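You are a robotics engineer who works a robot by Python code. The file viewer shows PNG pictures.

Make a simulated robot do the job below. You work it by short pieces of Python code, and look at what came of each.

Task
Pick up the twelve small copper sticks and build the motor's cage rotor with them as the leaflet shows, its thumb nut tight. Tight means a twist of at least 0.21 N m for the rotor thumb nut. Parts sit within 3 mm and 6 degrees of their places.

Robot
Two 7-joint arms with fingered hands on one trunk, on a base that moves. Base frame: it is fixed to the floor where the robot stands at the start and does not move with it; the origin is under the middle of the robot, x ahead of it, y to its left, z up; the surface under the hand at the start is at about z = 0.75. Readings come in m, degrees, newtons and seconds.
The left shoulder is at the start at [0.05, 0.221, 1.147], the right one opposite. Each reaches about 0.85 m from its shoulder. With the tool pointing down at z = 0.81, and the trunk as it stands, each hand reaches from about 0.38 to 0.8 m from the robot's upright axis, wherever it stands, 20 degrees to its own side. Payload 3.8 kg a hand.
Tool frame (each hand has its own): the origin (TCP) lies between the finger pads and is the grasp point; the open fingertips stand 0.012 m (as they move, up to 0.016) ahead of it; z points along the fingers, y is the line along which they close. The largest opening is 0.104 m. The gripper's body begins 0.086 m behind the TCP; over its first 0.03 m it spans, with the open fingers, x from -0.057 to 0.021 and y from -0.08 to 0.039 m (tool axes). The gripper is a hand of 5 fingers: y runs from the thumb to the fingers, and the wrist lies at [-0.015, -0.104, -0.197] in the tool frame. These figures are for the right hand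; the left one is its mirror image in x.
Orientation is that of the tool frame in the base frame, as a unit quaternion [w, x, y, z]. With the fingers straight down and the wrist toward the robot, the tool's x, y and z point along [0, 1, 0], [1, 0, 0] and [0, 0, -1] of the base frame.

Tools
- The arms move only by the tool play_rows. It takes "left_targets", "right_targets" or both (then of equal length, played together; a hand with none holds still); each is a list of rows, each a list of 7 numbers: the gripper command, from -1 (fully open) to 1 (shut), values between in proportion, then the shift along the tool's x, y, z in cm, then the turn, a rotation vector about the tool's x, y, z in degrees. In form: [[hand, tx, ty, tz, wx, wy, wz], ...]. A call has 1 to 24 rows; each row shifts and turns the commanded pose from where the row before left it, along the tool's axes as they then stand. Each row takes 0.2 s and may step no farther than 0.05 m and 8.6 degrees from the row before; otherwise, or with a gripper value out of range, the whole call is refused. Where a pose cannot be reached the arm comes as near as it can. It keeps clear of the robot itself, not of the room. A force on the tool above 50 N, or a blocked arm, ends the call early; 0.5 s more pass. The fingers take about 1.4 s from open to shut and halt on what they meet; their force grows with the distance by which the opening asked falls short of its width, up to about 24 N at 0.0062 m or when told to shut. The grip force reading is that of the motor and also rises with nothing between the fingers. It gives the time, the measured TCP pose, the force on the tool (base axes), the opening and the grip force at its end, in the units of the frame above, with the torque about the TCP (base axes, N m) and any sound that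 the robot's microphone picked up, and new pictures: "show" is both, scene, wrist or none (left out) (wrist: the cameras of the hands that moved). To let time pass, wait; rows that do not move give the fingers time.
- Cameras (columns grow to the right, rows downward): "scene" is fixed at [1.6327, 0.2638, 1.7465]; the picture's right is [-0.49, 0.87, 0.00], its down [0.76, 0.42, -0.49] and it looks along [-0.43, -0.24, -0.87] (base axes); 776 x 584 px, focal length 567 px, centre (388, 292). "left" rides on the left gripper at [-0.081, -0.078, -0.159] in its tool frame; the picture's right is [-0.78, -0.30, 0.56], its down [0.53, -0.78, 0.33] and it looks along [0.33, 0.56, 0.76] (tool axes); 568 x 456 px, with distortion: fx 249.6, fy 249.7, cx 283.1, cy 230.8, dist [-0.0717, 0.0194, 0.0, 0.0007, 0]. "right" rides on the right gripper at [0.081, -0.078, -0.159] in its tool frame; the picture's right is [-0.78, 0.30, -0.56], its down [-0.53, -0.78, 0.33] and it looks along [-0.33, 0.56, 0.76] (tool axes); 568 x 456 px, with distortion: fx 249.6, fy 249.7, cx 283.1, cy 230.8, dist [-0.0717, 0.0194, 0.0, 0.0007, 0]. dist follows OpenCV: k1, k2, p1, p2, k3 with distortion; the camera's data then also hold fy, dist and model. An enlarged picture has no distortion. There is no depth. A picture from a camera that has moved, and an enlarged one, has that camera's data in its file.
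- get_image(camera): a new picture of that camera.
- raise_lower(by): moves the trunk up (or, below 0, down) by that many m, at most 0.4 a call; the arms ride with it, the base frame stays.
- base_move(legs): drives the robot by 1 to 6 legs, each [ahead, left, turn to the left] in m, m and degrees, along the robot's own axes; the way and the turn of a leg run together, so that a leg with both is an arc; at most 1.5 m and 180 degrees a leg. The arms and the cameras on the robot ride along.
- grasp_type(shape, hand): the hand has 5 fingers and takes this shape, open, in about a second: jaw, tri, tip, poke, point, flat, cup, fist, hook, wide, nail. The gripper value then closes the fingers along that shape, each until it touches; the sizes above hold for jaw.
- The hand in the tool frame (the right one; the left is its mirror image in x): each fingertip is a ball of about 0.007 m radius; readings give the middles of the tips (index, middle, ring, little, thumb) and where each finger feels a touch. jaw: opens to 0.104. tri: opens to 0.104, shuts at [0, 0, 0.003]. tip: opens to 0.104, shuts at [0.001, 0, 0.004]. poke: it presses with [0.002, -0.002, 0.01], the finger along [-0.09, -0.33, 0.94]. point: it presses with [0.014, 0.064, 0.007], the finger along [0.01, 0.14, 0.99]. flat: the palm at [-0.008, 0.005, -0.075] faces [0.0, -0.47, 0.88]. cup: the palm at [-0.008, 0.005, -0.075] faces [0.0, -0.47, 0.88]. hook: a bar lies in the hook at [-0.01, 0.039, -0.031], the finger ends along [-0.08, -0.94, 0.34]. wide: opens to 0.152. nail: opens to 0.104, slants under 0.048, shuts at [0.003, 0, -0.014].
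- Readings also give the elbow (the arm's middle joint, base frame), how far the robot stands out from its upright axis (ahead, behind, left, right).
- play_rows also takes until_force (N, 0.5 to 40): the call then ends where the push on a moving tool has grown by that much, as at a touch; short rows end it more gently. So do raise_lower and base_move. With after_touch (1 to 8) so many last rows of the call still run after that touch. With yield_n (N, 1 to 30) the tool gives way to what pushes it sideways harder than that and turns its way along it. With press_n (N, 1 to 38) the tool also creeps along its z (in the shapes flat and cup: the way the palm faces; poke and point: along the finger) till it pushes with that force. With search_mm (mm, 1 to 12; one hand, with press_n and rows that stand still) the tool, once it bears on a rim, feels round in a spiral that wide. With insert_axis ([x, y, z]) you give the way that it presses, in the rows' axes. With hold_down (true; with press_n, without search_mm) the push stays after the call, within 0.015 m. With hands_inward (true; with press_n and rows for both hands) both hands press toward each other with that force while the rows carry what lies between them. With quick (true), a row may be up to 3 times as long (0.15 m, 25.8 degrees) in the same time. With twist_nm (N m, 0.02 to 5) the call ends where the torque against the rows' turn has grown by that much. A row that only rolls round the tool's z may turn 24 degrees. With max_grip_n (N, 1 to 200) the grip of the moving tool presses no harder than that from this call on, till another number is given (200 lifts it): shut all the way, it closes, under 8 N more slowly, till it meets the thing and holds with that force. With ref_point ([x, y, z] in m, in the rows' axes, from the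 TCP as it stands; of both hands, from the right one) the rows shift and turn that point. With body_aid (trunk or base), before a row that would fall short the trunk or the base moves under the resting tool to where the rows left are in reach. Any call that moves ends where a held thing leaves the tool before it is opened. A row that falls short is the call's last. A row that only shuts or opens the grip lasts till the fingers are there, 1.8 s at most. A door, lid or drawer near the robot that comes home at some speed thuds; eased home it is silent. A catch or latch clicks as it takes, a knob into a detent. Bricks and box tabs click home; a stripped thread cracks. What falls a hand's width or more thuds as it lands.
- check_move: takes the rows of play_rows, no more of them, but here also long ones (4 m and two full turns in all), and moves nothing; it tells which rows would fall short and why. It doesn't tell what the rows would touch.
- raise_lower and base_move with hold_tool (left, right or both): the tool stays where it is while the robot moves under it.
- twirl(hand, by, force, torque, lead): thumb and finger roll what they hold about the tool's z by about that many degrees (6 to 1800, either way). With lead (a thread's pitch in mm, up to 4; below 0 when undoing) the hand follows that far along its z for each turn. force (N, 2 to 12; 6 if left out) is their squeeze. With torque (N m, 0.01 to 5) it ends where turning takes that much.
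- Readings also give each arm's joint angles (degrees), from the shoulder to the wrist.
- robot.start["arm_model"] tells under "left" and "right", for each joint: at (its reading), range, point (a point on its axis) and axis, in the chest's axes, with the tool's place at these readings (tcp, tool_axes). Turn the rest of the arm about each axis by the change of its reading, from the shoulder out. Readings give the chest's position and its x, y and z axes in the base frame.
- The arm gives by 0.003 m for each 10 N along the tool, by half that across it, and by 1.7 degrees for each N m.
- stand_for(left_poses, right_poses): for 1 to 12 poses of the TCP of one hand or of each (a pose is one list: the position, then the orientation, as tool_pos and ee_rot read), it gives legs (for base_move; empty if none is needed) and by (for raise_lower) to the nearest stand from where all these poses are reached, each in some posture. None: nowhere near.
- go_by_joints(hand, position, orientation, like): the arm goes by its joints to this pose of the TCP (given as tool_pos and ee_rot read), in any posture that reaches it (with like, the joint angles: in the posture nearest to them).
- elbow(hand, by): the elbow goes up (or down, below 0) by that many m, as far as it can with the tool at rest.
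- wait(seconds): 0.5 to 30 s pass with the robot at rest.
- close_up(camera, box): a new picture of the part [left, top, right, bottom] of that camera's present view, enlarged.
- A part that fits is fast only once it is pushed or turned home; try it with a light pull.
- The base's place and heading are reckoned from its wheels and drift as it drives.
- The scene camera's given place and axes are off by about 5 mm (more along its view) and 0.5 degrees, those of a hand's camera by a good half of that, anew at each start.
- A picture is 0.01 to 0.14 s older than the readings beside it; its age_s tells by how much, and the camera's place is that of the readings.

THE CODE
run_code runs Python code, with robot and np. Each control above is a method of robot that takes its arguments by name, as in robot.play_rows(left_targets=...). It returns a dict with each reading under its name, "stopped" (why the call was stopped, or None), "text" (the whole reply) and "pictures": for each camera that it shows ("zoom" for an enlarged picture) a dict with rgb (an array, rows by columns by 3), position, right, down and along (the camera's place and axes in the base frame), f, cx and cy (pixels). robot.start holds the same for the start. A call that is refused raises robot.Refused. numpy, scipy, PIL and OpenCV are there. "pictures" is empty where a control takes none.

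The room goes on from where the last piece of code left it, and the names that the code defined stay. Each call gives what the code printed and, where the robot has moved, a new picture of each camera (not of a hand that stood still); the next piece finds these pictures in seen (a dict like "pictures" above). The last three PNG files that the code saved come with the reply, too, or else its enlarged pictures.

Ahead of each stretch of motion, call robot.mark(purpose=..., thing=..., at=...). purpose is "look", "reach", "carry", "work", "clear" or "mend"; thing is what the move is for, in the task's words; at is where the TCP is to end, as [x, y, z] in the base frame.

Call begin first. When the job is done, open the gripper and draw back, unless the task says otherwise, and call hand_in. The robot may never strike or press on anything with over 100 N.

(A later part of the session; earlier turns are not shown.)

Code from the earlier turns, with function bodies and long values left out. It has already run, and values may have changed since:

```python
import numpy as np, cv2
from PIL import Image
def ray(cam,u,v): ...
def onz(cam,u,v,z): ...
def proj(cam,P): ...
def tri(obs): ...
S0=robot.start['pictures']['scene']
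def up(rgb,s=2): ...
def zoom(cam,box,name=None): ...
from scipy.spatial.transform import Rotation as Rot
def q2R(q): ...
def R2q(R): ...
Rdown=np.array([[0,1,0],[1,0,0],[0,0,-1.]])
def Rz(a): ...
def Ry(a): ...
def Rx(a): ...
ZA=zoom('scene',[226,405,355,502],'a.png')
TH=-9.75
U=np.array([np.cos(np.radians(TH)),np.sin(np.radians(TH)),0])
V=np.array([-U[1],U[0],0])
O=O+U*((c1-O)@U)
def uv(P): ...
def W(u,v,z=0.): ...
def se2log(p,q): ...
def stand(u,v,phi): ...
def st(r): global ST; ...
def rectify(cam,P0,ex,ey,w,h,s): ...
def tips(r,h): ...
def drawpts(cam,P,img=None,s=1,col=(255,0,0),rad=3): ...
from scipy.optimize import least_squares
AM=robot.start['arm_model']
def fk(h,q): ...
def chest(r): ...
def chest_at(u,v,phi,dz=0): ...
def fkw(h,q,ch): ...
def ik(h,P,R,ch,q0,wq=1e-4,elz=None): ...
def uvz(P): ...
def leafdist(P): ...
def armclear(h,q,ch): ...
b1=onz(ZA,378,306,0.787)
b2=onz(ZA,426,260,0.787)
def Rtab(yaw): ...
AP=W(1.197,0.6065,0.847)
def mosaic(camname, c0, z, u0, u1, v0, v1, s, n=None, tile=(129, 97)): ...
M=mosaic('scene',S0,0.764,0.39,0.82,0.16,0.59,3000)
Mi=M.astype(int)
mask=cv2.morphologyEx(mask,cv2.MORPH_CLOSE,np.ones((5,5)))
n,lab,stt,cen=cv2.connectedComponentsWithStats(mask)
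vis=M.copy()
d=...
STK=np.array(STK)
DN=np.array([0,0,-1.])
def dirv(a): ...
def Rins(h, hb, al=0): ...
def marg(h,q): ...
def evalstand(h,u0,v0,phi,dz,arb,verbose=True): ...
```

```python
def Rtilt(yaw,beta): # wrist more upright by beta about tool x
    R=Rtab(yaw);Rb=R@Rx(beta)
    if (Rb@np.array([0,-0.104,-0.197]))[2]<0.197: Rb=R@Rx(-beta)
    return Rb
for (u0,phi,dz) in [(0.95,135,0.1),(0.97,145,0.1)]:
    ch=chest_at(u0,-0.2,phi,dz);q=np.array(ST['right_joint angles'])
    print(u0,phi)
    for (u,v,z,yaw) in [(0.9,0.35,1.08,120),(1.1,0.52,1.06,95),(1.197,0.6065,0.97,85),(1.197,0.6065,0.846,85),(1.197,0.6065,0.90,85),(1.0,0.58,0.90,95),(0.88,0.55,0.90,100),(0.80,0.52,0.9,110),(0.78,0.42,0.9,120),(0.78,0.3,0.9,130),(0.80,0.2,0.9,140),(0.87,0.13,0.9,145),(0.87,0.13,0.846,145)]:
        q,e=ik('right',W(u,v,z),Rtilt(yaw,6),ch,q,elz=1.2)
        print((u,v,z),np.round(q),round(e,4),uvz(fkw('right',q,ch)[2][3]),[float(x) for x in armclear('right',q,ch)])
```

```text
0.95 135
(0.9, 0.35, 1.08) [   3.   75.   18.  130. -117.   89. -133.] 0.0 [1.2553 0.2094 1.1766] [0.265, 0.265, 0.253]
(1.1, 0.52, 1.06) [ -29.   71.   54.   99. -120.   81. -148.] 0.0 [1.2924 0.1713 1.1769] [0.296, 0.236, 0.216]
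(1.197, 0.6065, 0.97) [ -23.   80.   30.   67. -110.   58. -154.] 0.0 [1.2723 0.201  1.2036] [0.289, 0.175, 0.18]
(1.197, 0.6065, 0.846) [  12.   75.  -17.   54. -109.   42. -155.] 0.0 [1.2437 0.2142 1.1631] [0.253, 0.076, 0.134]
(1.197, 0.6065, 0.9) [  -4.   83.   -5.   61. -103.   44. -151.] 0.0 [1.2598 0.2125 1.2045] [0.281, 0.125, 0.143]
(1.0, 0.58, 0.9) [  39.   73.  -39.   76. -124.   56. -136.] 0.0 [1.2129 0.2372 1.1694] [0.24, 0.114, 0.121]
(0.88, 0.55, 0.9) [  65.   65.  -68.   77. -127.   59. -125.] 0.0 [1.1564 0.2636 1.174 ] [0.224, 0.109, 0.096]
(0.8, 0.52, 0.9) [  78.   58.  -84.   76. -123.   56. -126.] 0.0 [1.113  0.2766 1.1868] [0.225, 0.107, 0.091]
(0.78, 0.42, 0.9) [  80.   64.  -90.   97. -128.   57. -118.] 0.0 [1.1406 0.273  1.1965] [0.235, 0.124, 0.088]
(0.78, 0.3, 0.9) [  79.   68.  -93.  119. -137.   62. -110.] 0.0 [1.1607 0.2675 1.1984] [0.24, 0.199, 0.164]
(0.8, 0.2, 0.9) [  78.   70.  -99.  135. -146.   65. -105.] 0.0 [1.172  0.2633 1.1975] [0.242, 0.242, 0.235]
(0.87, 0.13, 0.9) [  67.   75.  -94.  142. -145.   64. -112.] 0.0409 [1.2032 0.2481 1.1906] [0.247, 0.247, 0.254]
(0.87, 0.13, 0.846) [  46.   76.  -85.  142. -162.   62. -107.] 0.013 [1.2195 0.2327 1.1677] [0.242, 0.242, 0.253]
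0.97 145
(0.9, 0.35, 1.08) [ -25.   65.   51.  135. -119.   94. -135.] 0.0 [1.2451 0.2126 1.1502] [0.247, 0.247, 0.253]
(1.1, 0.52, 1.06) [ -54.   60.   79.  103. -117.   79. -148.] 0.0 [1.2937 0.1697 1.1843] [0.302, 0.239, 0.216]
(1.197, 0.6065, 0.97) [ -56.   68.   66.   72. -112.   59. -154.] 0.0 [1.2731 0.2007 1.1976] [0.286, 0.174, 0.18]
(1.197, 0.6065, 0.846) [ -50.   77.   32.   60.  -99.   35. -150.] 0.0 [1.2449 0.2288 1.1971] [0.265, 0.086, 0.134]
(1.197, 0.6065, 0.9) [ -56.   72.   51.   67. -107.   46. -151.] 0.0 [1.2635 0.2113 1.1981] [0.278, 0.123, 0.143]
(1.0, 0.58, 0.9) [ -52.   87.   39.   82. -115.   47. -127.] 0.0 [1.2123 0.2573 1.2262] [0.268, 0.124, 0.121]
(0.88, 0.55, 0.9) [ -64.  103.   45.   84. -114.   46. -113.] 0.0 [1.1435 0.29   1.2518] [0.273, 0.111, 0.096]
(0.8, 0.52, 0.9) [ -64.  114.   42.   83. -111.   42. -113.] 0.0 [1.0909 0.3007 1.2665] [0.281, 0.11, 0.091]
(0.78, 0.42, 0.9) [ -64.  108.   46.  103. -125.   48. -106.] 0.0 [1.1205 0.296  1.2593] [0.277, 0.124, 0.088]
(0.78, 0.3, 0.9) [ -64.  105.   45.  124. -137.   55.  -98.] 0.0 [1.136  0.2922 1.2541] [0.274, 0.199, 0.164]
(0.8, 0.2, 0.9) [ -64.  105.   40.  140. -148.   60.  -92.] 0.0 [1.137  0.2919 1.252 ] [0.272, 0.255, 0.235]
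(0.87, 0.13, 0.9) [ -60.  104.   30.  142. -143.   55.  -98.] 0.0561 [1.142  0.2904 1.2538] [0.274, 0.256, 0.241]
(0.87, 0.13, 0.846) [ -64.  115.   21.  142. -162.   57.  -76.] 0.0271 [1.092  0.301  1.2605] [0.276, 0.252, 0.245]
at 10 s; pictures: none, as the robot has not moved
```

```python
def pose(h,r=None):
    r=ST if r is None else r
    return np.array(r[h+'_tool_pos']),q2R(r[h+'_ee_rot'])
def show(r,hs=('left','right')):
    print('t',r.get('clock'),'stopped',r.get('stopped'),[l for l in r['text'].split('\n') if not l.split(':')[0].startswith(('left_','right_','clock','trunk','robot x','stands','chest'))])
    for h in hs:
        p,R=pose(h,r);print(' ',h,'uvz',uvz(p),'F',r[h+'_force'],'T',r[h+'_ft_torque'],'open',r[h+'_opening'],'gf',r[h+'_gripper_force'],'q',r[h+'_joint angles'],'el',uvz(np.array(r[h+'_elbow'])))
        for k in r:
            if k.startswith(h+'_') and k[len(h)+1:] not in('tool_pos','ee_rot','force','ft_torque','opening','gripper_force','shape','fingertips','joint angles','elbow'): print('   ',k,r[k])
def mark(p,t,at): robot.mark(purpose=p,thing=t,at=[float(x) for x in at])
D=np.array([0.021,-0.014])
mark('reach','rotor shaft on its stand',W(1.197+D[0],0.6065+D[1],0.846))
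r=st(robot.raise_lower(by=0.10));show(r);print(r['chest position'],r['chest axes'],r['stands out'])
leg=se2log(ST['robot x, y, heading'],stand(0.95+D[0],-0.205+D[1],135));print(leg)
r=st(robot.base_move(legs=[leg]));show(r);print(uv(r['robot x, y, heading']),r['robot x, y, heading'][2]-TH)
```

```text
t 12.1 stopped None []
  left uvz [ 0.5663 -0.0174  1.093 ] F [-0.5, 0.1, 0.6] T [0.0, -0.01, 0.0] open 0.1035 gf 0.0 q [50.0, 47.8, -32.4, 117.1, 45.7, -95.1, 41.4] el [ 0.277  -0.2542  1.129 ]
  right uvz [ 0.9098 -0.1825  1.0717] F [-0.3, 0.2, 0.3] T [0.01, 0.02, 0.03] open 0.1037 gf 0.1 q [62.7, 59.7, -55.3, 132.3, -129.5, 89.4, -117.5] el [ 1.1281 -0.5069  1.1823]
[0.7452, -1.0615, 1.2525] [[0.4273, 0.9029, -0.0476], [-0.9039, 0.4278, 0.0], [0.0204, 0.043, 0.9989]] [0.577, 0.391, 0.507, 0.533]
[0.2477497769043615, -0.426072610846771, 60.25]
t 19.6 stopped stopped in leg 1: the robot was blocked (the scanner: something stands in the base's way); the commanded pose is now the measured one ['stops so far: 1', "stopped in leg 1: the robot was blocked (the scanner: something stands in the base's way); the commanded pose is now the measured one"]
  left uvz [ 0.4858 -0.0021  1.0955] F [-0.4, 0.3, 0.3] T [0.0, 0.01, -0.03] open 0.1035 gf 0.0 q [50.2, 47.7, -32.4, 117.1, 45.7, -95.2, 41.5] el [ 0.5169 -0.3775  1.1307]
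  right uvz [0.8178 0.1858 1.0727] F [0.1, 0.2, 1.0] T [0.02, -0.01, 0.01] open 0.1037 gf 0.0 q [63.1, 59.5, -55.0, 131.9, -128.9, 89.8, -117.7] el [1.2059 0.1776 1.181 ]
[ 0.9688 -0.2538] 129.65
at 20 s; pictures: scene, right, left
```

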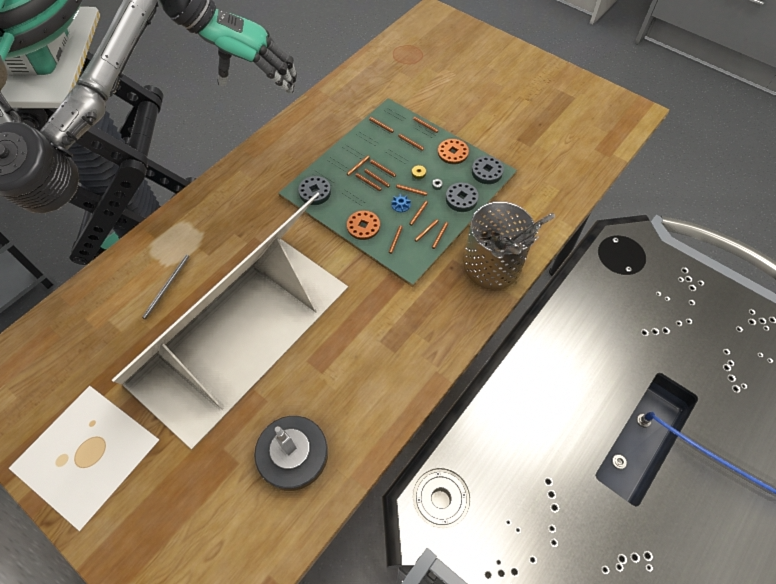

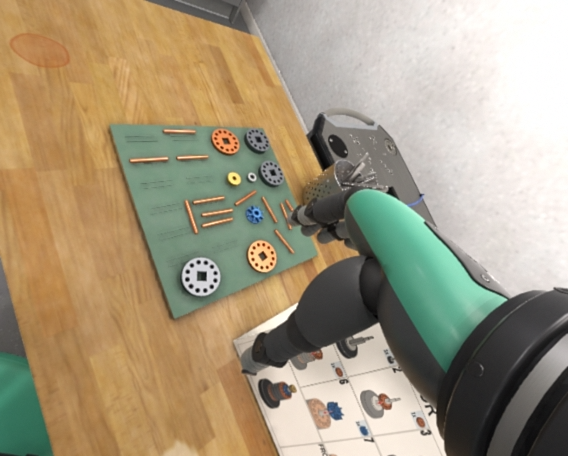

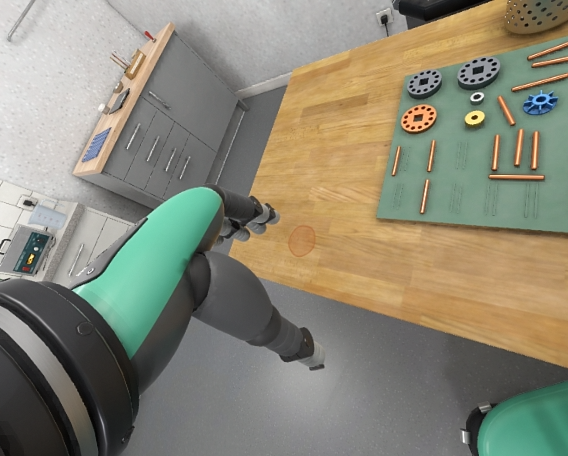

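```python
print(ST['chest position'],ST['chest axes'],ST['stands out'])
P2={k:dict(v) for k,v in seen.items()}
def zoom_at(camname,c0,P,half=0.05,minw=None):
    H,Wd=c0['rgb'].shape[:2]
    P=np.array(P,float);q=proj(c0,P)[0];dist=np.linalg.norm(P-c0['position'])
    hh=max(half/dist*c0['f'],H/12);hw=hh*Wd/H
    hh=min(hh,H/2);hw=min(hw,Wd/2)
    if not(0<q[0]<Wd and 0<q[1]<H): return None
    cx=np.clip(q[0],hw,Wd-hw);cy=np.clip(q[1],hh,H-hh)
    return zoom(camname,[cx-hw,cy-hh,cx+hw,cy+hh])
def rect_plane(cam,C,half,s,ex=None,ey=None):
    ex=U if ex is None else ex;ey=V if ey is None else ey
    n=int(2*half*s)|1;g=(np.arange(n)-(n-1)/2)/s
    xs,ys=np.meshgrid(g,-g)
    P=C+xs.reshape(-1,1)*ex+ys.reshape(-1,1)*ey
    q=proj(cam,P).astype(np.float32).reshape(n,n,2)
    return cv2.remap(cam['rgb'],q[...,0],q[...,1],cv2.INTER_CUBIC),g
from scipy.ndimage import map_coordinates,gaussian_filter
RH=0.0268
def find_holes(cam,C,search=0.02,ex=None,ey=None,rh=0.0045,yaw0=None):
    ex=U if ex is None else ex;ey=V if ey is None else ey
    s=6000;half=0.037+search
    im,g=rect_plane(cam,C,half,s,ex,ey);n=len(g);c=(n-1)/2
    I=np.log(im.astype(np.float32).mean(2)+12)
    k=int(0.0068*s);yy,xx=np.mgrid[-k:k+1,-k:k+1];rr=np.hypot(xx,yy)/s
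    ker=((rr>rh+0.0004)&(rr<0.0066)).astype(np.float32);ker/=ker.sum();k2=(rr<rh-0.0003).astype(np.float32);ker-=k2/k2.sum()
    Rsp=cv2.filter2D(I,-1,ker);small=np.clip(Rsp,-0.3,0.7)
    m=int(search*s);best=(-1e9,)
    for a in (np.arange(0,30,1.5) if yaw0 is None else yaw0+np.arange(-4,4.1,1)):
        acc=np.zeros((2*m+1,2*m+1),np.float32)
        for j in range(12):
            t=np.radians(a+30*j);dx=int(round(RH*s*np.cos(t)));dy=int(round(-RH*s*np.sin(t)))
            acc+=small[int(c)+dy-m:int(c)+dy+m+1,int(c)+dx-m:int(c)+dx+m+1]
        i=np.unravel_index(acc.argmax(),acc.shape)
        if acc[i]>best[0]: best=(acc[i],a,i[1]-m,i[0]-m)
    _,a,ox,oy=best;out={};Is=gaussian_filter(im.astype(np.float32).mean(2),0.8)
    for j in range(12):
        t=np.radians(a+30*j);p=np.array([c+ox+RH*s*np.cos(t),c+oy-RH*s*np.sin(t)]);ok=True
        for it in range(3):
            an=np.linspace(0,2*np.pi,48,endpoint=False);rs=np.arange((rh-0.0016)*s,(rh+0.0016)*s,0.25)
            X=p[0]+np.outer(np.cos(an),rs);Y=p[1]+np.outer(np.sin(an),rs)
            pr=map_coordinates(Is,[Y,X],order=1,mode='nearest');gr=np.clip(np.gradient(pr,axis=1),0,None)
            w=np.where(gr>0.5*gr.max(1,keepdims=True),gr,0);re=(w*rs).sum(1)/(w.sum(1)+1e-9);st_=pr[:,-3:].mean(1)-pr.min(1)
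            E=p+np.stack([np.cos(an)*re,np.sin(an)*re],1);good=st_>12
            if good.sum()<36: ok=False;break
            f=least_squares(lambda x:np.hypot(*(E[good]-x[:2]).T)-x[2],[p[0],p[1],rh*s],loss='soft_l1',f_scale=0.5);p=f.x[:2]
        if ok and np.median(abs(f.fun))/s<0.00015 and abs(f.x[2]/s-rh)<0.0006:
            Pw=C+(p[0]-c)/s*ex-(p[1]-c)/s*ey;out[j]=(Pw,proj(cam,Pw)[0],f.x[2]/s)
            cv2.circle(im,(int(round(p[0]*16)),int(round(p[1]*16))),int(f.x[2]*16),(0,255,0),1,cv2.LINE_AA,4)
    return dict(yaw=a,c=C+ox/s*ex-oy/s*ey,holes=out,im=im,score=best[0]/12)
DISC=dict(gA=[.459,.514,.776,15],gB=[.559,.514,.776,15],gC=[.747,.250,.777,-4],cA=[.458,.419,.770,15],cB=[.751,.392,.770,29])
OBS=[]
def observe_discs(camname,c0,standid,Dg,names=None,search=0.015):
    ims=[]
    for nme in (names or DISC):
        u,v,z,a=DISC[nme];C=W(u+Dg[0],v+Dg[1],z)
        zc=zoom_at(camname,c0,C,0.05)
        if zc is None: continue
        f=find_holes(zc,C,search,yaw0=a)
        if len(f['holes'])>=6:
            OBS.append(dict(cam=camname,stand=standid,name=nme,z={k:v for k,v in zc.items() if k!='rgb'},tcp=None if camname=='scene' else pose(camname),px={j:h[1] for j,h in f['holes'].items()}))
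        print(camname,nme,len(f['holes']),uv(f['c']),f['yaw'],round(f['score'],2),'r',np.mean([h[2] for h in f['holes'].values()]) if f['holes'] else 0)
        ims.append(cv2.resize(f['im'],(300,300)))
    return np.hstack(ims+[np.zeros((300,300,3),np.uint8)]*(5-len(ims)))
a=observe_discs('scene',P2['scene'],-1,[0,0],search=0.006)
b=observe_discs('right',P2['right'],2,D)
c=observe_discs('left',P2['left'],2,D)
Image.fromarray(np.vstack([a,b,c])).save('a.png')
zoom('scene',[0,60,260,300],'b.png')
```

```text
[1.1392, -0.8206, 1.2526] [[-0.4983, 0.8657, -0.0478], [-0.8667, -0.4989, 0.0], [-0.0238, 0.0414, 0.9989]] [0.577, 0.391, 0.506, 0.533]
scene gA 7 [0.4595 0.514 ] 11.0 0.7 r 0.004302570264883165
scene gB 7 [0.5592 0.5137] 11.0 0.7 r 0.004308736376167943
scene gC 6 [0.7482 0.2518] -8.0 0.7 r 0.004309045269247047
scene cA 12 [0.4597 0.4192] 12.0 0.7 r 0.00429929495532701
scene cB 12 [0.7515 0.3925] 26.0 0.7 r 0.004339771234778739
right gA 12 [0.4913 0.5135] 11.0 0.7 r 0.004318975425538396
right gB 9 [0.5923 0.5107] 11.0 0.7 r 0.00432599398485957
right gC 12 [0.7748 0.2375] -8.0 0.7 r 0.004372953958463896
right cA 12 [0.4885 0.4167] 11.0 0.7 r 0.004317504082636722
right cB 12 [0.7828 0.3823] 25.0 0.7 r 0.00434737137777746
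left gA 7 [0.488 0.509] 11.0 0.7 r 0.0044065704443700966
left gB 8 [0.5882 0.507 ] 11.0 0.7 r 0.0044192345180804095
left cA 12 [0.4863 0.4133] 11.0 0.7 r 0.004405594421104331
at 20 s; pictures: a.png, b.png
```

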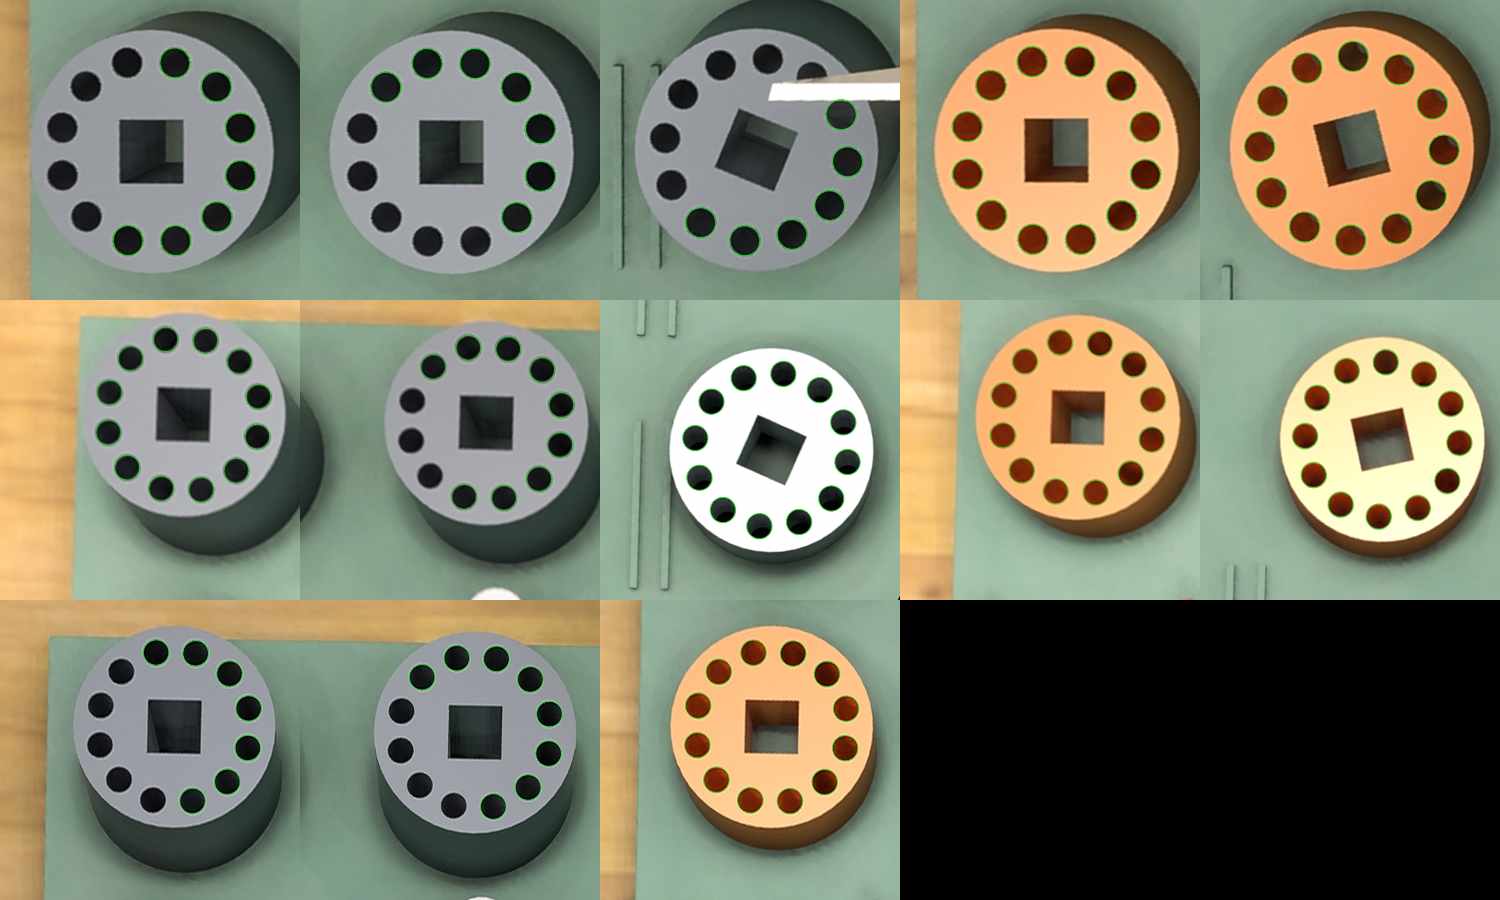

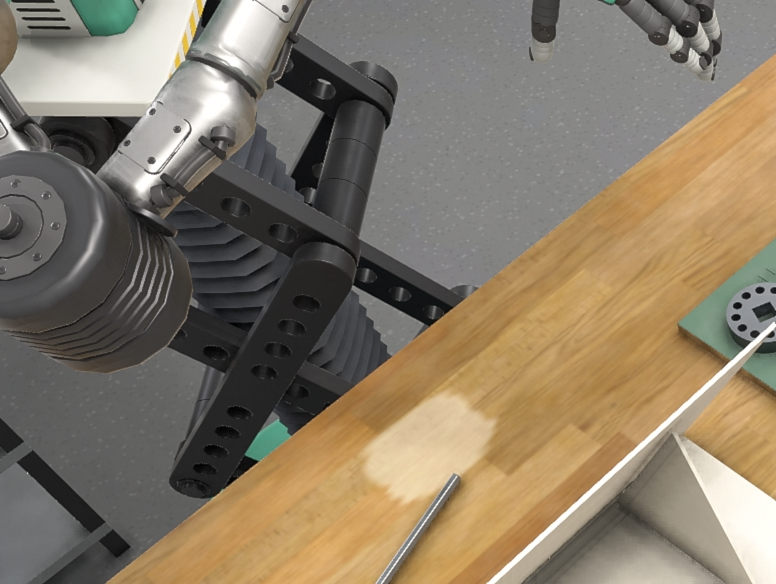

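```python
import inspect
def find_holes(cam,C,search=0.02,ex=None,ey=None,rh=0.00435,yaw0=None,dyaw=4):
    ex=U if ex is None else ex;ey=V if ey is None else ey
    s=6000;half=0.037+search
    im,g=rect_plane(cam,C,half,s,ex,ey);n=len(g);c=(n-1)/2
    I=np.log(im.astype(np.float32).mean(2)+25)
    k=int(0.0068*s);yy,xx=np.mgrid[-k:k+1,-k:k+1];rr=np.hypot(xx,yy)/s
    ker=((rr>rh+0.0002)&(rr<0.0062)).astype(np.float32);ker/=ker.sum();k2=(rr<rh-0.0002).astype(np.float32);ker-=k2/k2.sum()
    small=np.tanh(cv2.filter2D(I,-1,ker)/1.2)
    m=int(search*s);best=(-1e9,)
    for a in (np.arange(0,30,1.) if yaw0 is None else yaw0+np.arange(-dyaw,dyaw+.1,1)):
        acc=np.zeros((2*m+1,2*m+1),np.float32)
        for j in range(12):
            t=np.radians(a+30*j);dx=int(round(RH*s*np.cos(t)));dy=int(round(-RH*s*np.sin(t)))
            acc+=small[int(c)+dy-m:int(c)+dy+m+1,int(c)+dx-m:int(c)+dx+m+1]
        i=np.unravel_index(acc.argmax(),acc.shape)
        if acc[i]>best[0]: best=(acc[i],a,i[1]-m,i[0]-m)
    _,a,ox,oy=best;out={};Is=gaussian_filter(im.astype(np.float32).mean(2),0.8)
    for j in range(12):
        t=np.radians(a+30*j);p=np.array([c+ox+RH*s*np.cos(t),c+oy-RH*s*np.sin(t)]);ok=True
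        for it in range(3):
            an=np.linspace(0,2*np.pi,48,endpoint=False);rs=np.arange((rh-0.0016)*s,(rh+0.0016)*s,0.25)
            X=p[0]+np.outer(np.cos(an),rs);Y=p[1]+np.outer(np.sin(an),rs)
            pr=map_coordinates(Is,[Y,X],order=1,mode='nearest');gr=np.clip(np.gradient(pr,axis=1),0,None)
            w=np.where(gr>0.5*gr.max(1,keepdims=True),gr,0);re=(w*rs).sum(1)/(w.sum(1)+1e-9);st_=pr[:,-3:].mean(1)-pr.min(1)
            E=p+np.stack([np.cos(an)*re,np.sin(an)*re],1);good=st_>12
            if good.sum()<(26 if it==0 else 42): ok=False;break
            f=least_squares(lambda x:np.hypot(*(E[good]-x[:2]).T)-x[2],[p[0],p[1],rh*s],loss='soft_l1',f_scale=0.5);p=f.x[:2]
        if ok and np.percentile(abs(f.fun),85)/s<0.0002 and abs(f.x[2]/s-rh)<0.0004:
            Pw=C+(p[0]-c)/s*ex-(p[1]-c)/s*ey;out[j]=(Pw,proj(cam,Pw)[0],f.x[2]/s)
            cv2.circle(im,(int(round(p[0]*16)),int(round(p[1]*16))),int(f.x[2]*16),(0,255,0),1,cv2.LINE_AA,4)
    return dict(yaw=a,c=C+ox/s*ex-oy/s*ey,holes=out,im=im,score=best[0]/12)
OBS=[]
a=observe_discs('scene',P2['scene'],-1,[0,0],search=0.006)
b=observe_discs('right',P2['right'],2,[0.03,-0.006],search=0.012)
c=observe_discs('left',P2['left'],2,[0.03,-0.006],search=0.012)
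# the start pictures (unenlarged) are left out; fit
def camR(z): 
    M=np.stack([z['right'],z['down'],z['along']],1);u,_,vt=np.linalg.svd(M);return u@vt
def adj(z,d6):
    R=camR(z);o=dict(z);o['position']=np.array(z['position'])+R@d6[:3];R2=R@Rot.from_rotvec(d6[3:]).as_matrix()
    o['right'],o['down'],o['along']=R2.T;return o
def se2cam(z,s):
    Rr=Rz(np.degrees(s[2]));c=W(0.6,0.4);o=dict(z)
    o['position']=c+Rr@(z['position']-c)+np.array([s[0],s[1],0])
    for k in('right','down','along'): o[k]=Rr@z[k]
    return o
CAL=dict(scene=np.zeros(6),left=np.zeros(6),right=np.zeros(6));SE={};DP={n:np.array([*W(d[0],d[1],d[2]),np.radians(d[3]),0,0]) for n,d in DISC.items()}
def holepts(d,js,rh):
    t=d[3]+np.radians(30*np.array(js));L=np.outer(np.cos(t),U)*rh+np.outer(np.sin(t),V)*rh
    return d[:3]+L@Rot.from_rotvec([d[4],d[5],0]).as_matrix().T
def bundle(ref,extra=None,verbose=True):
    # world = odometry frame of stand `ref`; scene (stand -1) and other stands get an SE2
    global RH
    stands=sorted({o['stand'] for o in OBS}-{ref});names=sorted({o['name'] for o in OBS})
    def unpack(x):
        cal={k:x[6*i:6*i+6] for i,k in enumerate(('scene','left','right'))};i=18
        se={s:x[i+3*k:i+3*k+3] for k,s in enumerate(stands)};i+=3*len(stands);se[ref]=np.zeros(3)
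        dp={n:x[i+6*k:i+6*k+6] for k,n in enumerate(names)};return cal,se,dp,x[-1]
    x0=np.concatenate([CAL['scene'],CAL['left'],CAL['right']]+[SE.get(s,np.zeros(3)) for s in stands]+[DP[n] for n in names]+[[RH]])
    def res(x,split=False):
        cal,se,dp,rh=unpack(x);e=[]
        for o in OBS:
            z=se2cam(adj(o['z'],cal[o['cam']]),se[o['stand']]);js=list(o['px'])
            d=proj(z,holepts(dp[o['name']],js,rh))-np.array([o['px'][j] for j in js])
            k=np.linalg.norm(dp[o['name']][:3]-z['position'])/z['f']
            m=d.mean(0);e.append(np.concatenate([((d-m)*k/0.00006).ravel(),m*k/(0.0002 if o['cam']!='scene' else 0.0001)]))
        if split: return e
        e+=[cal['scene']/np.array([.005,.005,.008,.009,.009,.009]),cal['left']/np.array([.003,.003,.004,.005,.005,.005]),cal['right']/np.array([.003,.003,.004,.005,.005,.005])]
        for n in names: e.append(dp[n][4:]/(0.05 if n=='gC' else 0.0005))
        for a_,b_ in(('gA','gB'),('cA','cB')):
            if a_ in dp and b_ in dp: e.append([(dp[a_][2]-dp[b_][2])/0.00005])
        if extra: e.append(extra(cal,se,dp))
        return np.concatenate(e)
    s=least_squares(res,x0,x_scale=0.001,loss='soft_l1',f_scale=2)
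    cal,se,dp,RH=unpack(s.x);CAL.update(cal);SE.clear();SE.update(se);DP.update(dp)
    if verbose:
        for k in CAL: print(k,CAL[k][:3]*1000,np.degrees(CAL[k][3:]))
        print('SE',{k:(v[:2]*1000,np.degrees(v[2])) for k,v in SE.items()},'RH',RH)
        for n in names: print(n,uvz(DP[n][:3]),np.degrees(DP[n][3:]))
        print([(o['cam'][0]+o['name'],round(float(np.sqrt((e[:-2]**2).mean())),1),np.round(e[-2:],1).tolist()) for o,e in zip(OBS,res(s.x,True))])
def fix(z,name): return se2cam(adj(z,CAL[name]),SE[-1]) if name=='scene' else adj(z,CAL[name])
bundle(2)
ZAf=fix(ZA,'scene');zt=DP['cA'][2]-0.770
print(zt,uvz(onz(ZAf,391,283,0.77+zt)))
```

```text
scene gA 12 [0.4595 0.5135] 15.0 0.79 r 0.004304349915454518
scene gB 12 [0.5593 0.5133] 15.0 0.79 r 0.0043104282707444475
scene gC 11 [0.7488 0.2502] -7.0 0.73 r 0.004300950394900819
scene cA 12 [0.4598 0.4188] 15.0 0.71 r 0.00429958666321408
scene cB 12 [0.7515 0.3925] 29.0 0.67 r 0.004339356994012032
right gA 12 [0.4915 0.5122] 13.0 0.8 r 0.00431693922387177
right gB 12 [0.5927 0.5095] 13.0 0.81 r 0.004328550925327184
right gC 12 [0.7755 0.2358] -8.0 0.87 r 0.004382936715011385
right cA 12 [0.4888 0.4162] 13.0 0.68 r 0.004338316083864932
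right cB 12 [0.7832 0.3815] 27.0 0.77 r 0.004337385368900609
left gA 12 [0.4885 0.5082] 14.0 0.83 r 0.004404915268383355
left gB 12 [0.5887 0.506 ] 14.0 0.82 r 0.004419856756471987
left cA 12 [0.4865 0.413 ] 14.0 0.72 r 0.0044161295972582415
scene [-0.     -0.1735 -0.782 ] [ 0.2655 -0.2535  0.1413]
left [ 0.1989  0.0368 -2.4189] [0.2146 0.0542 0.1296]
right [-0.7637 -0.6025  1.8616] [ 0.1634 -0.0397 -0.1402]
SE {-1: (array([29.0843, -8.3701]), np.float64(-1.3455443278777974)), 2: (array([0., 0.]), np.float64(0.0))} RH 0.02648741498243971
cA [0.4899 0.4122 0.7742] [13.5702  0.0002 -0.0031]
cB [0.7809 0.379  0.7742] [27.6417 -0.0004  0.0042]
gA [0.4923 0.5071 0.7802] [13.5744 -0.001   0.0009]
gB [0.5922 0.5046 0.7802] [13.5651  0.0008 -0.004 ]
gC [0.7737 0.2353 0.7802] [-8.7376 -0.0155  0.0072]
[('sgA', 0.1, [-0.1, -0.0]), ('sgB', 0.1, [0.3, -0.1]), ('sgC', 0.1, [0.0, 0.1]), ('scA', 0.1, [0.1, -0.1]), ('scB', 0.1, [-0.3, 0.1]), ('rgA', 0.2, [0.4, 0.2]), ('rgB', 0.2, [-0.6, 0.1]), ('rgC', 0.1, [-0.0, -0.2]), ('rcA', 0.2, [0.2, 0.2]), ('rcB', 0.2, [0.1, -0.4]), ('lgA', 0.2, [-0.1, 0.1]), ('lgB', 0.1, [0.2, -0.1]), ('lcA', 0.1, [-0.1, 0.1])]
0.004216955486121776 [1.2315 0.583  0.7742]
at 20 s; pictures: 092_zoom.png, 093_zoom.png, 094_zoom.png
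```

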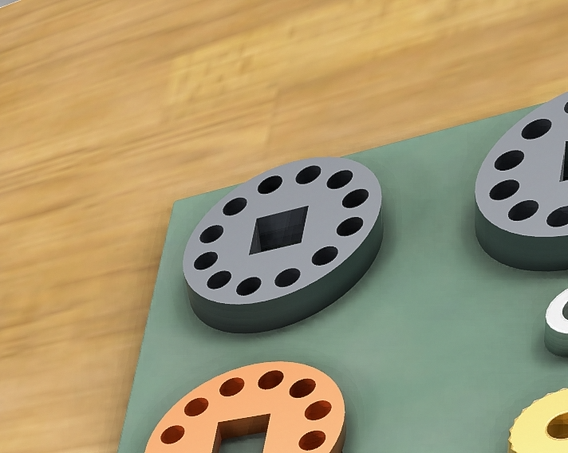

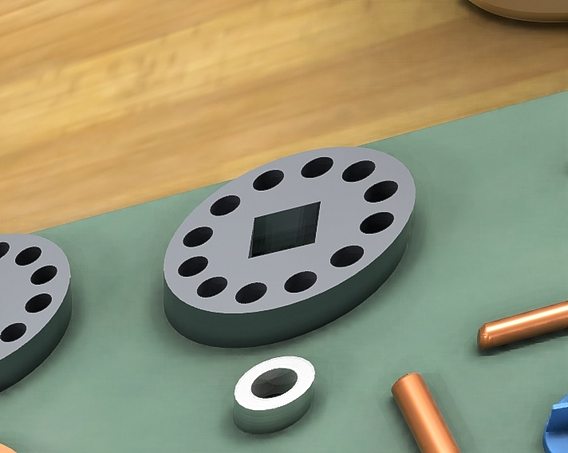

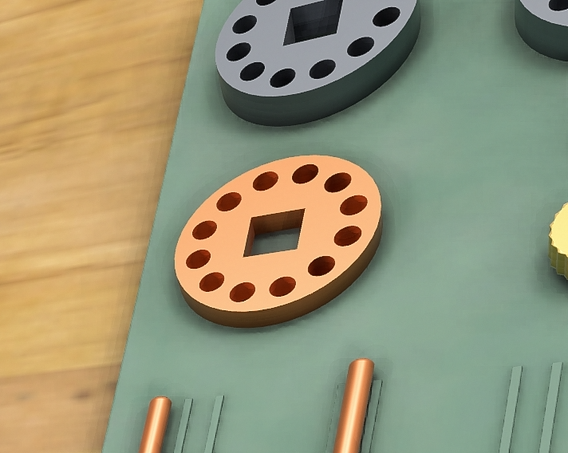

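```python
AX=onz(ZAf,391,283,0.77+zt)
print('shoulder',uvz(fkw('right',ST['right_joint angles'],chest(ST))[2][1]))
for beta in (0,6):
  for z in (0.85,0.875):
    Pp=np.array([AX[0],AX[1],z]);Rr=Rtilt(84,beta)
    print(beta,z,robot.stand_for(right_poses=[list(Pp)+R2q(Rr)])['text'].replace('\n',' '))
    q,e=ik('right',Pp,Rr,chest(ST),ST['right_joint angles'],elz=1.2);print(np.round(q),e)
# where is the front joint of the trunk?
Sf=fix(S0,'scene');ZT=fix(zoom('scene',[0,60,260,300]),'scene')
x,y,hd=ST['robot x, y, heading'];Rb=Rz(hd)
def torob(P): return Rb.T@(P-np.array([x,y,0]))
for z in (0.6,0.65,0.7,0.75,0.8,0.85,0.9):
    print(z,torob(onz(ZT,372,80,z)),torob(onz(ZT,325,265,z)),'|',torob(onz(ZT,190,485,z-0.2)))
print(uv(onz(Sf,0,332,0.754)),uv(onz(Sf,400,16,0.754)))
```

```text
shoulder [ 1.1228 -0.0939  1.2509]
0 0.85 legs: [[-0.075, -0.15, 0.0]] by: -0.2
[  54.   60.  -62.   27. -101.   34. -166.] 9.116854564868438e-05
0 0.875 legs: [[-0.075, -0.15, 0.0]] by: -0.2
[  55.   65.  -64.   35. -104.   37. -160.] 5.5740370199125964e-05
6 0.85 legs: [[0.0, -0.075, 0.0], [0.0, 0.0, 15.0]] by: -0.2
[  61.   58.  -75.   21.  -91.   38. -170.] 0.01037641035072516
6 0.875 legs: [[0.0, -0.075, 0.0], [0.0, 0.0, 15.0]] by: -0.2
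[  64.   60.  -76.   23.  -91.   41. -170.] 0.005553385536845704
0.6 [-0.008   0.3724  0.6   ] [-0.0098  0.0783  0.6   ] | [-0.2173 -0.0712  0.4   ]
0.65 [0.0201 0.3131 0.65  ] [0.0185 0.0318 0.65  ] | [-0.1856 -0.1052  0.45  ]
0.7 [0.0483 0.2538 0.7   ] [ 0.0467 -0.0146  0.7   ] | [-0.1539 -0.1392  0.5   ]
0.75 [0.0764 0.1946 0.75  ] [ 0.0749 -0.0611  0.75  ] | [-0.1221 -0.1732  0.55  ]
0.8 [0.1046 0.1353 0.8   ] [ 0.1031 -0.1075  0.8   ] | [-0.0904 -0.2072  0.6   ]
0.85 [0.1327 0.076  0.85  ] [ 0.1314 -0.154   0.85  ] | [-0.0587 -0.2412  0.65  ]
0.9 [0.1609 0.0168 0.9   ] [ 0.1596 -0.2004  0.9   ] | [-0.0269 -0.2752  0.7   ]
[ 1.403  -0.0308] [ 0.1438 -0.0018]
at 20 s; pictures: scene, 099_zoom.png
```

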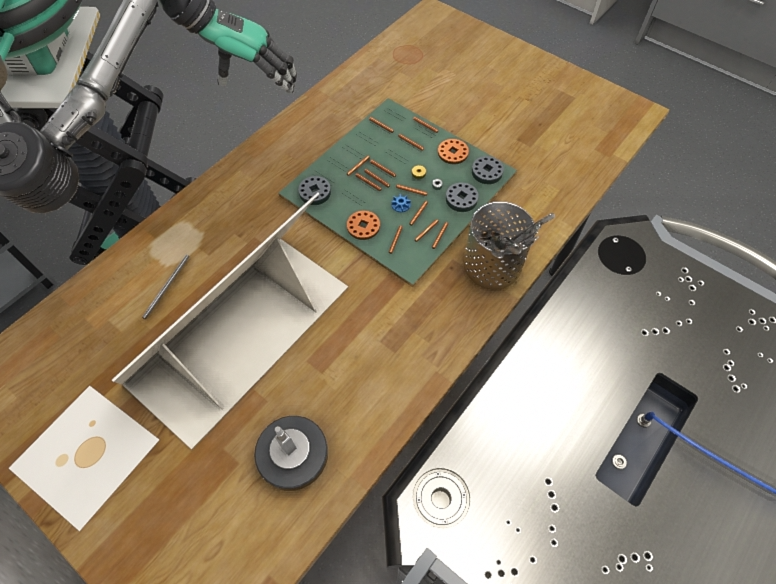

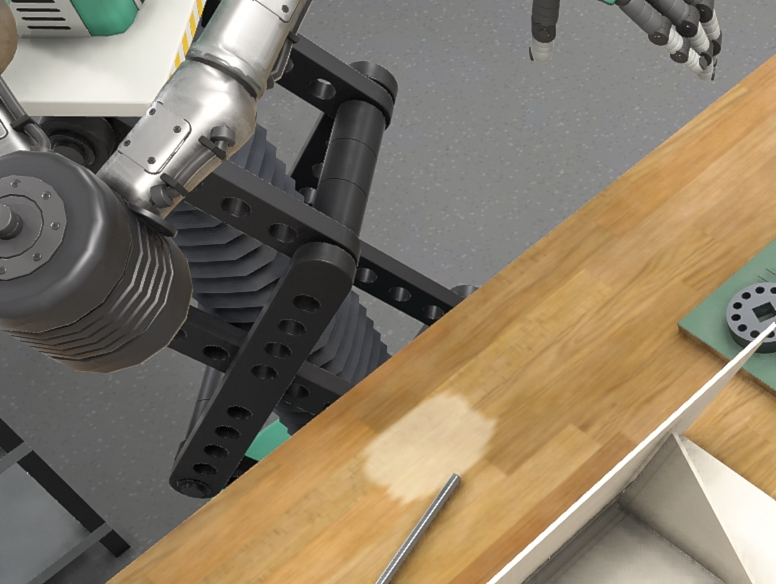

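```python
from scipy.spatial.transform import Slerp
def to_rows(p0,R0,poses,grips):
    rows=[];p,R=p0,R0
    for (P,Rn),g in zip(poses,grips):
        t=R.T@(P-p)*100;w=np.degrees(Rot.from_matrix(R.T@Rn).as_rotvec())
        rows.append([float(np.clip(g,-1,1))]+[float(x) for x in t]+[float(x) for x in w]);p,R=P,Rn
    return rows
def path(p0,R0,wps,vmax=0.04,wmax=7.8,blend=0.03,ease=(True,True),n=None):
    # wps: list of (P,R); rounded corners, eased ends; returns poses and the waypoint parameter of each
    Ps=[p0]+[np.array(w[0],float) for w in wps];Rs=Rot.from_matrix([R0]+[w[1] for w in wps])
    L=[max(np.linalg.norm(Ps[i+1]-Ps[i])/vmax,np.degrees((Rs[i].inv()*Rs[i+1]).magnitude())/wmax,1e-3) for i in range(len(wps))]
    S=np.concatenate([[0],np.cumsum(L)]);sl=Slerp(S,Rs);Ps=np.array(Ps)
    def at(s):
        b=min(blend/vmax,s,S[-1]-s);ss=np.clip(s+b*np.linspace(-1,1,9),0,S[-1])
        return np.stack([np.interp(ss,S,Ps[:,k]) for k in range(3)],1).mean(0),sl(ss).mean().as_matrix()
    N=n or max(1,int(np.ceil(S[-1])))
    while True:
        w=np.ones(N)
        if N>=3:
            if ease[0]: w[0]=0.45
            if ease[1]: w[-1]=0.35
        if N>=6:
            if ease[0]: w[1]=0.85
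            if ease[1]: w[-2]=0.75
        if w.max()*S[-1]/w.sum()<=1.0001: break
        N+=1
    ss=np.minimum(np.cumsum(w)/w.sum()*S[-1],S[-1])
    return [at(s) for s in ss],np.interp(ss,S,np.arange(len(S)))
def check(h,wps,g=-1):
    p,R=pose(h);rows=to_rows(p,R,wps,[g]*len(wps))
    return robot.check_move(**{h+'_targets':rows})['text']
def Wo(u,v,z): return W(u,v,z)
ax=uv(AX);print(ax)
for beta,z in ((0,0.85),(0,0.875),(-4,0.85)):
    Rr=Rtab(84)@Rx(0) if beta==0 else Rtab(84)@Rx(4) if (Rtab(84)@Rx(4)@np.array([0,-0.104,-0.197]))[2]<0.197 else Rtab(84)@Rx(-4)
    print(beta,z,check('right',[(W(1.12,0.48,1.07),Rtab(95)),(W(*ax,1.0),Rr),(W(*ax,0.93),Rr),(W(*ax,z),Rr)]))
zoom('scene',[40,0,300,150],'a.png');
```

```text
[1.2315 0.583 ]
0 0.85 every row is in reach
right fingertips at the last pose, as now bent (base frame): [[1.543, 0.03, 0.849], [1.56, 0.026, 0.848], [1.576, 0.021, 0.852], [1.59, 0.015, 0.871], [1.517, -0.085, 0.85]]
0 0.875 every row is in reach
right fingertips at the last pose, as now bent (base frame): [[1.543, 0.03, 0.874], [1.56, 0.026, 0.873], [1.576, 0.021, 0.877], [1.59, 0.015, 0.896], [1.517, -0.085, 0.875]]
-4 0.85 every row is in reach
right fingertips at the last pose, as now bent (base frame): [[1.543, 0.03, 0.853], [1.56, 0.026, 0.852], [1.576, 0.021, 0.856], [1.59, 0.014, 0.875], [1.517, -0.084, 0.845]]
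at 20 s; pictures: scene, a.png
```

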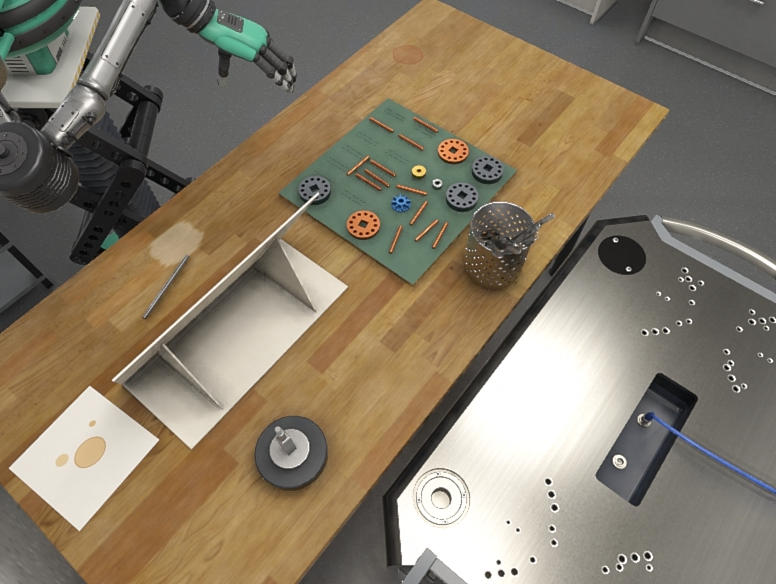

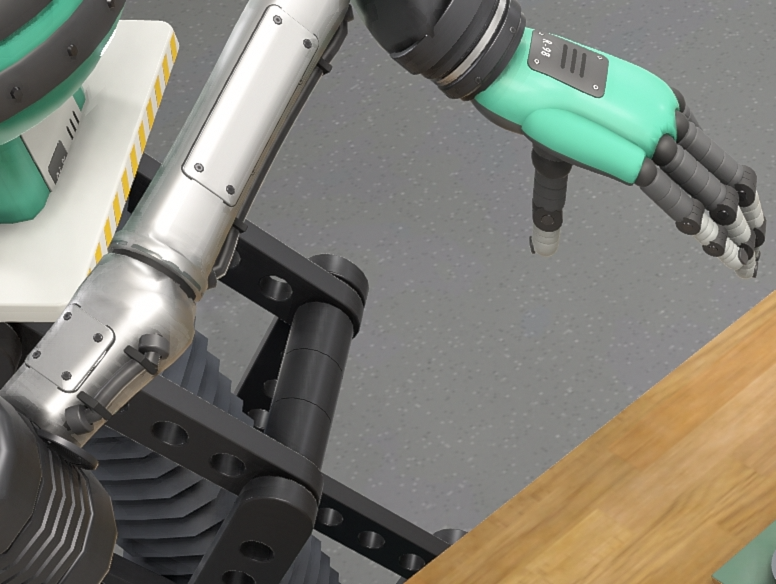

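```python
GR={'left':-1.,'right':-1.}
def play(h,rows,**kw):
    r=None
    for i in range(0,len(rows),24):
        r=st(robot.play_rows(**{h+'_targets':rows[i:i+24]},**kw))
        if r['stopped']: break
    GR[h]=rows[-1][0];return r
def go(h,wps,g=None,gspan=(0,1),vmax=0.04,wmax=7.8,blend=0.03,ease=(True,True),chk=True,start=None,**kw):
    p,R=pose(h) if start is None else start
    ps,s=path(p,R,wps,vmax,wmax,blend,ease);g0=GR[h];g=g0 if g is None else g
    f=np.clip((s/len(wps)-gspan[0])/(gspan[1]-gspan[0]),0,1)
    rows=to_rows(p,R,ps,g0+(g-g0)*f)
    if chk:
        t=robot.check_move(**{h+'_targets':rows[:24]})['text']
        if not t.startswith('every row'): print('CHECK:',t);return None
    return play(h,rows,**kw)
mark('reach','rotor shaft on its stand',W(*ax,0.85))
r=st(robot.grasp_type(shape='tri',hand='right'));print(r['right_fingertips'])
r=go('right',[(W(1.13,0.49,1.075),Rtab(95)),(W(*ax,1.05),Rtab(84)),(W(*ax,0.965),Rtab(84))],g=-0.1,gspan=(0.2,1),vmax=0.045)
show(r,['right']);print(r['right_fingertips'],r['chest position'])
```

```text
[[0.0088, 0.0584, 0.0029], [-0.009, 0.0594, 0.0034], [-0.0253, -0.0069, -0.0532], [-0.0378, -0.0088, -0.0568], [0.0002, -0.0588, 0.0017]]
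t 24.5 stopped None ["right joints allow a turn about the tool's z of: [50.0, 0.0]", 'stops so far: 1']
  right uvz [1.2315 0.5831 0.9658] F [0.2, -0.3, -0.3] T [0.06, -0.05, 0.03] open 0.0485 gf 0.0 q [53.0, 73.3, -49.8, 48.7, -113.3, 49.6, -156.6] el [1.2723 0.1532 1.1987]
[[0.008, 0.0309, 0.0044], [-0.0093, 0.0325, 0.0032], [-0.0251, -0.0071, -0.0566], [-0.036, -0.0081, -0.0631], [0.0008, -0.0269, 0.002]] [1.1387, -0.8201, 1.2552]
at 25 s; pictures: scene, right
```

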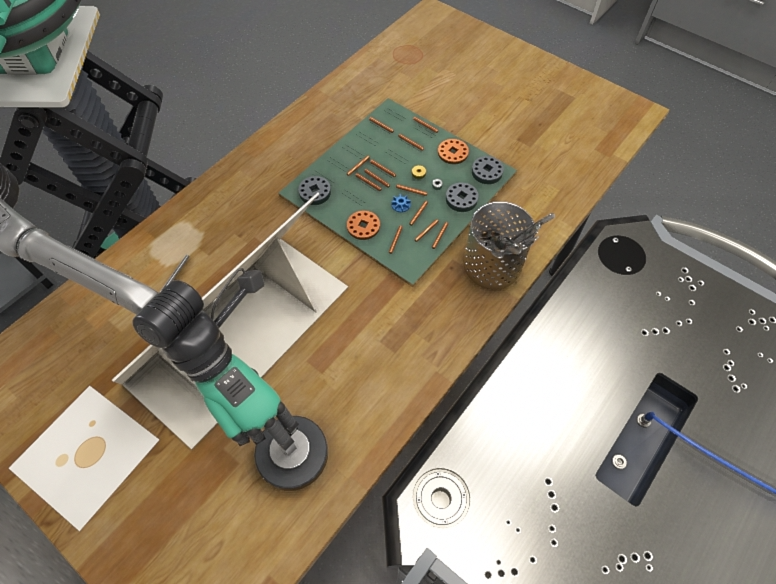

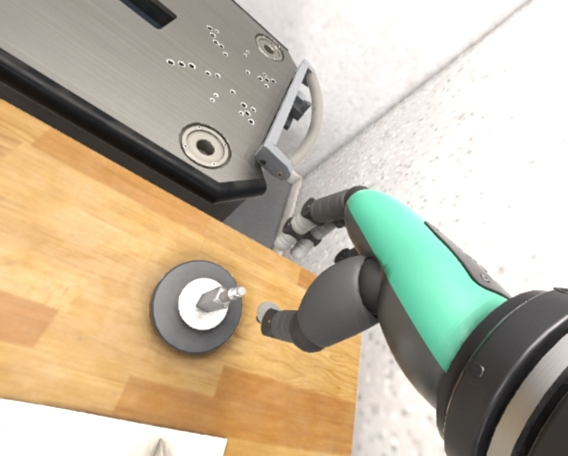

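```python
P3={k:dict(v) for k,v in seen.items()}
ZR=fix(zoom('right',[175,262,270,338]),'right');Image.fromarray(up(ZR['rgb'],2)).save('a.png')
ZRb=fix(zoom('right',[135,250,265,362]),'right')
ZW=fix(zoom('scene',[90,240,330,480],'b.png'),'scene')
Image.fromarray(up(ZA['rgb'][100:340,240:520],4)).save('c.png')
```

```text
at 25 s; pictures: a.png, b.png, c.png
```

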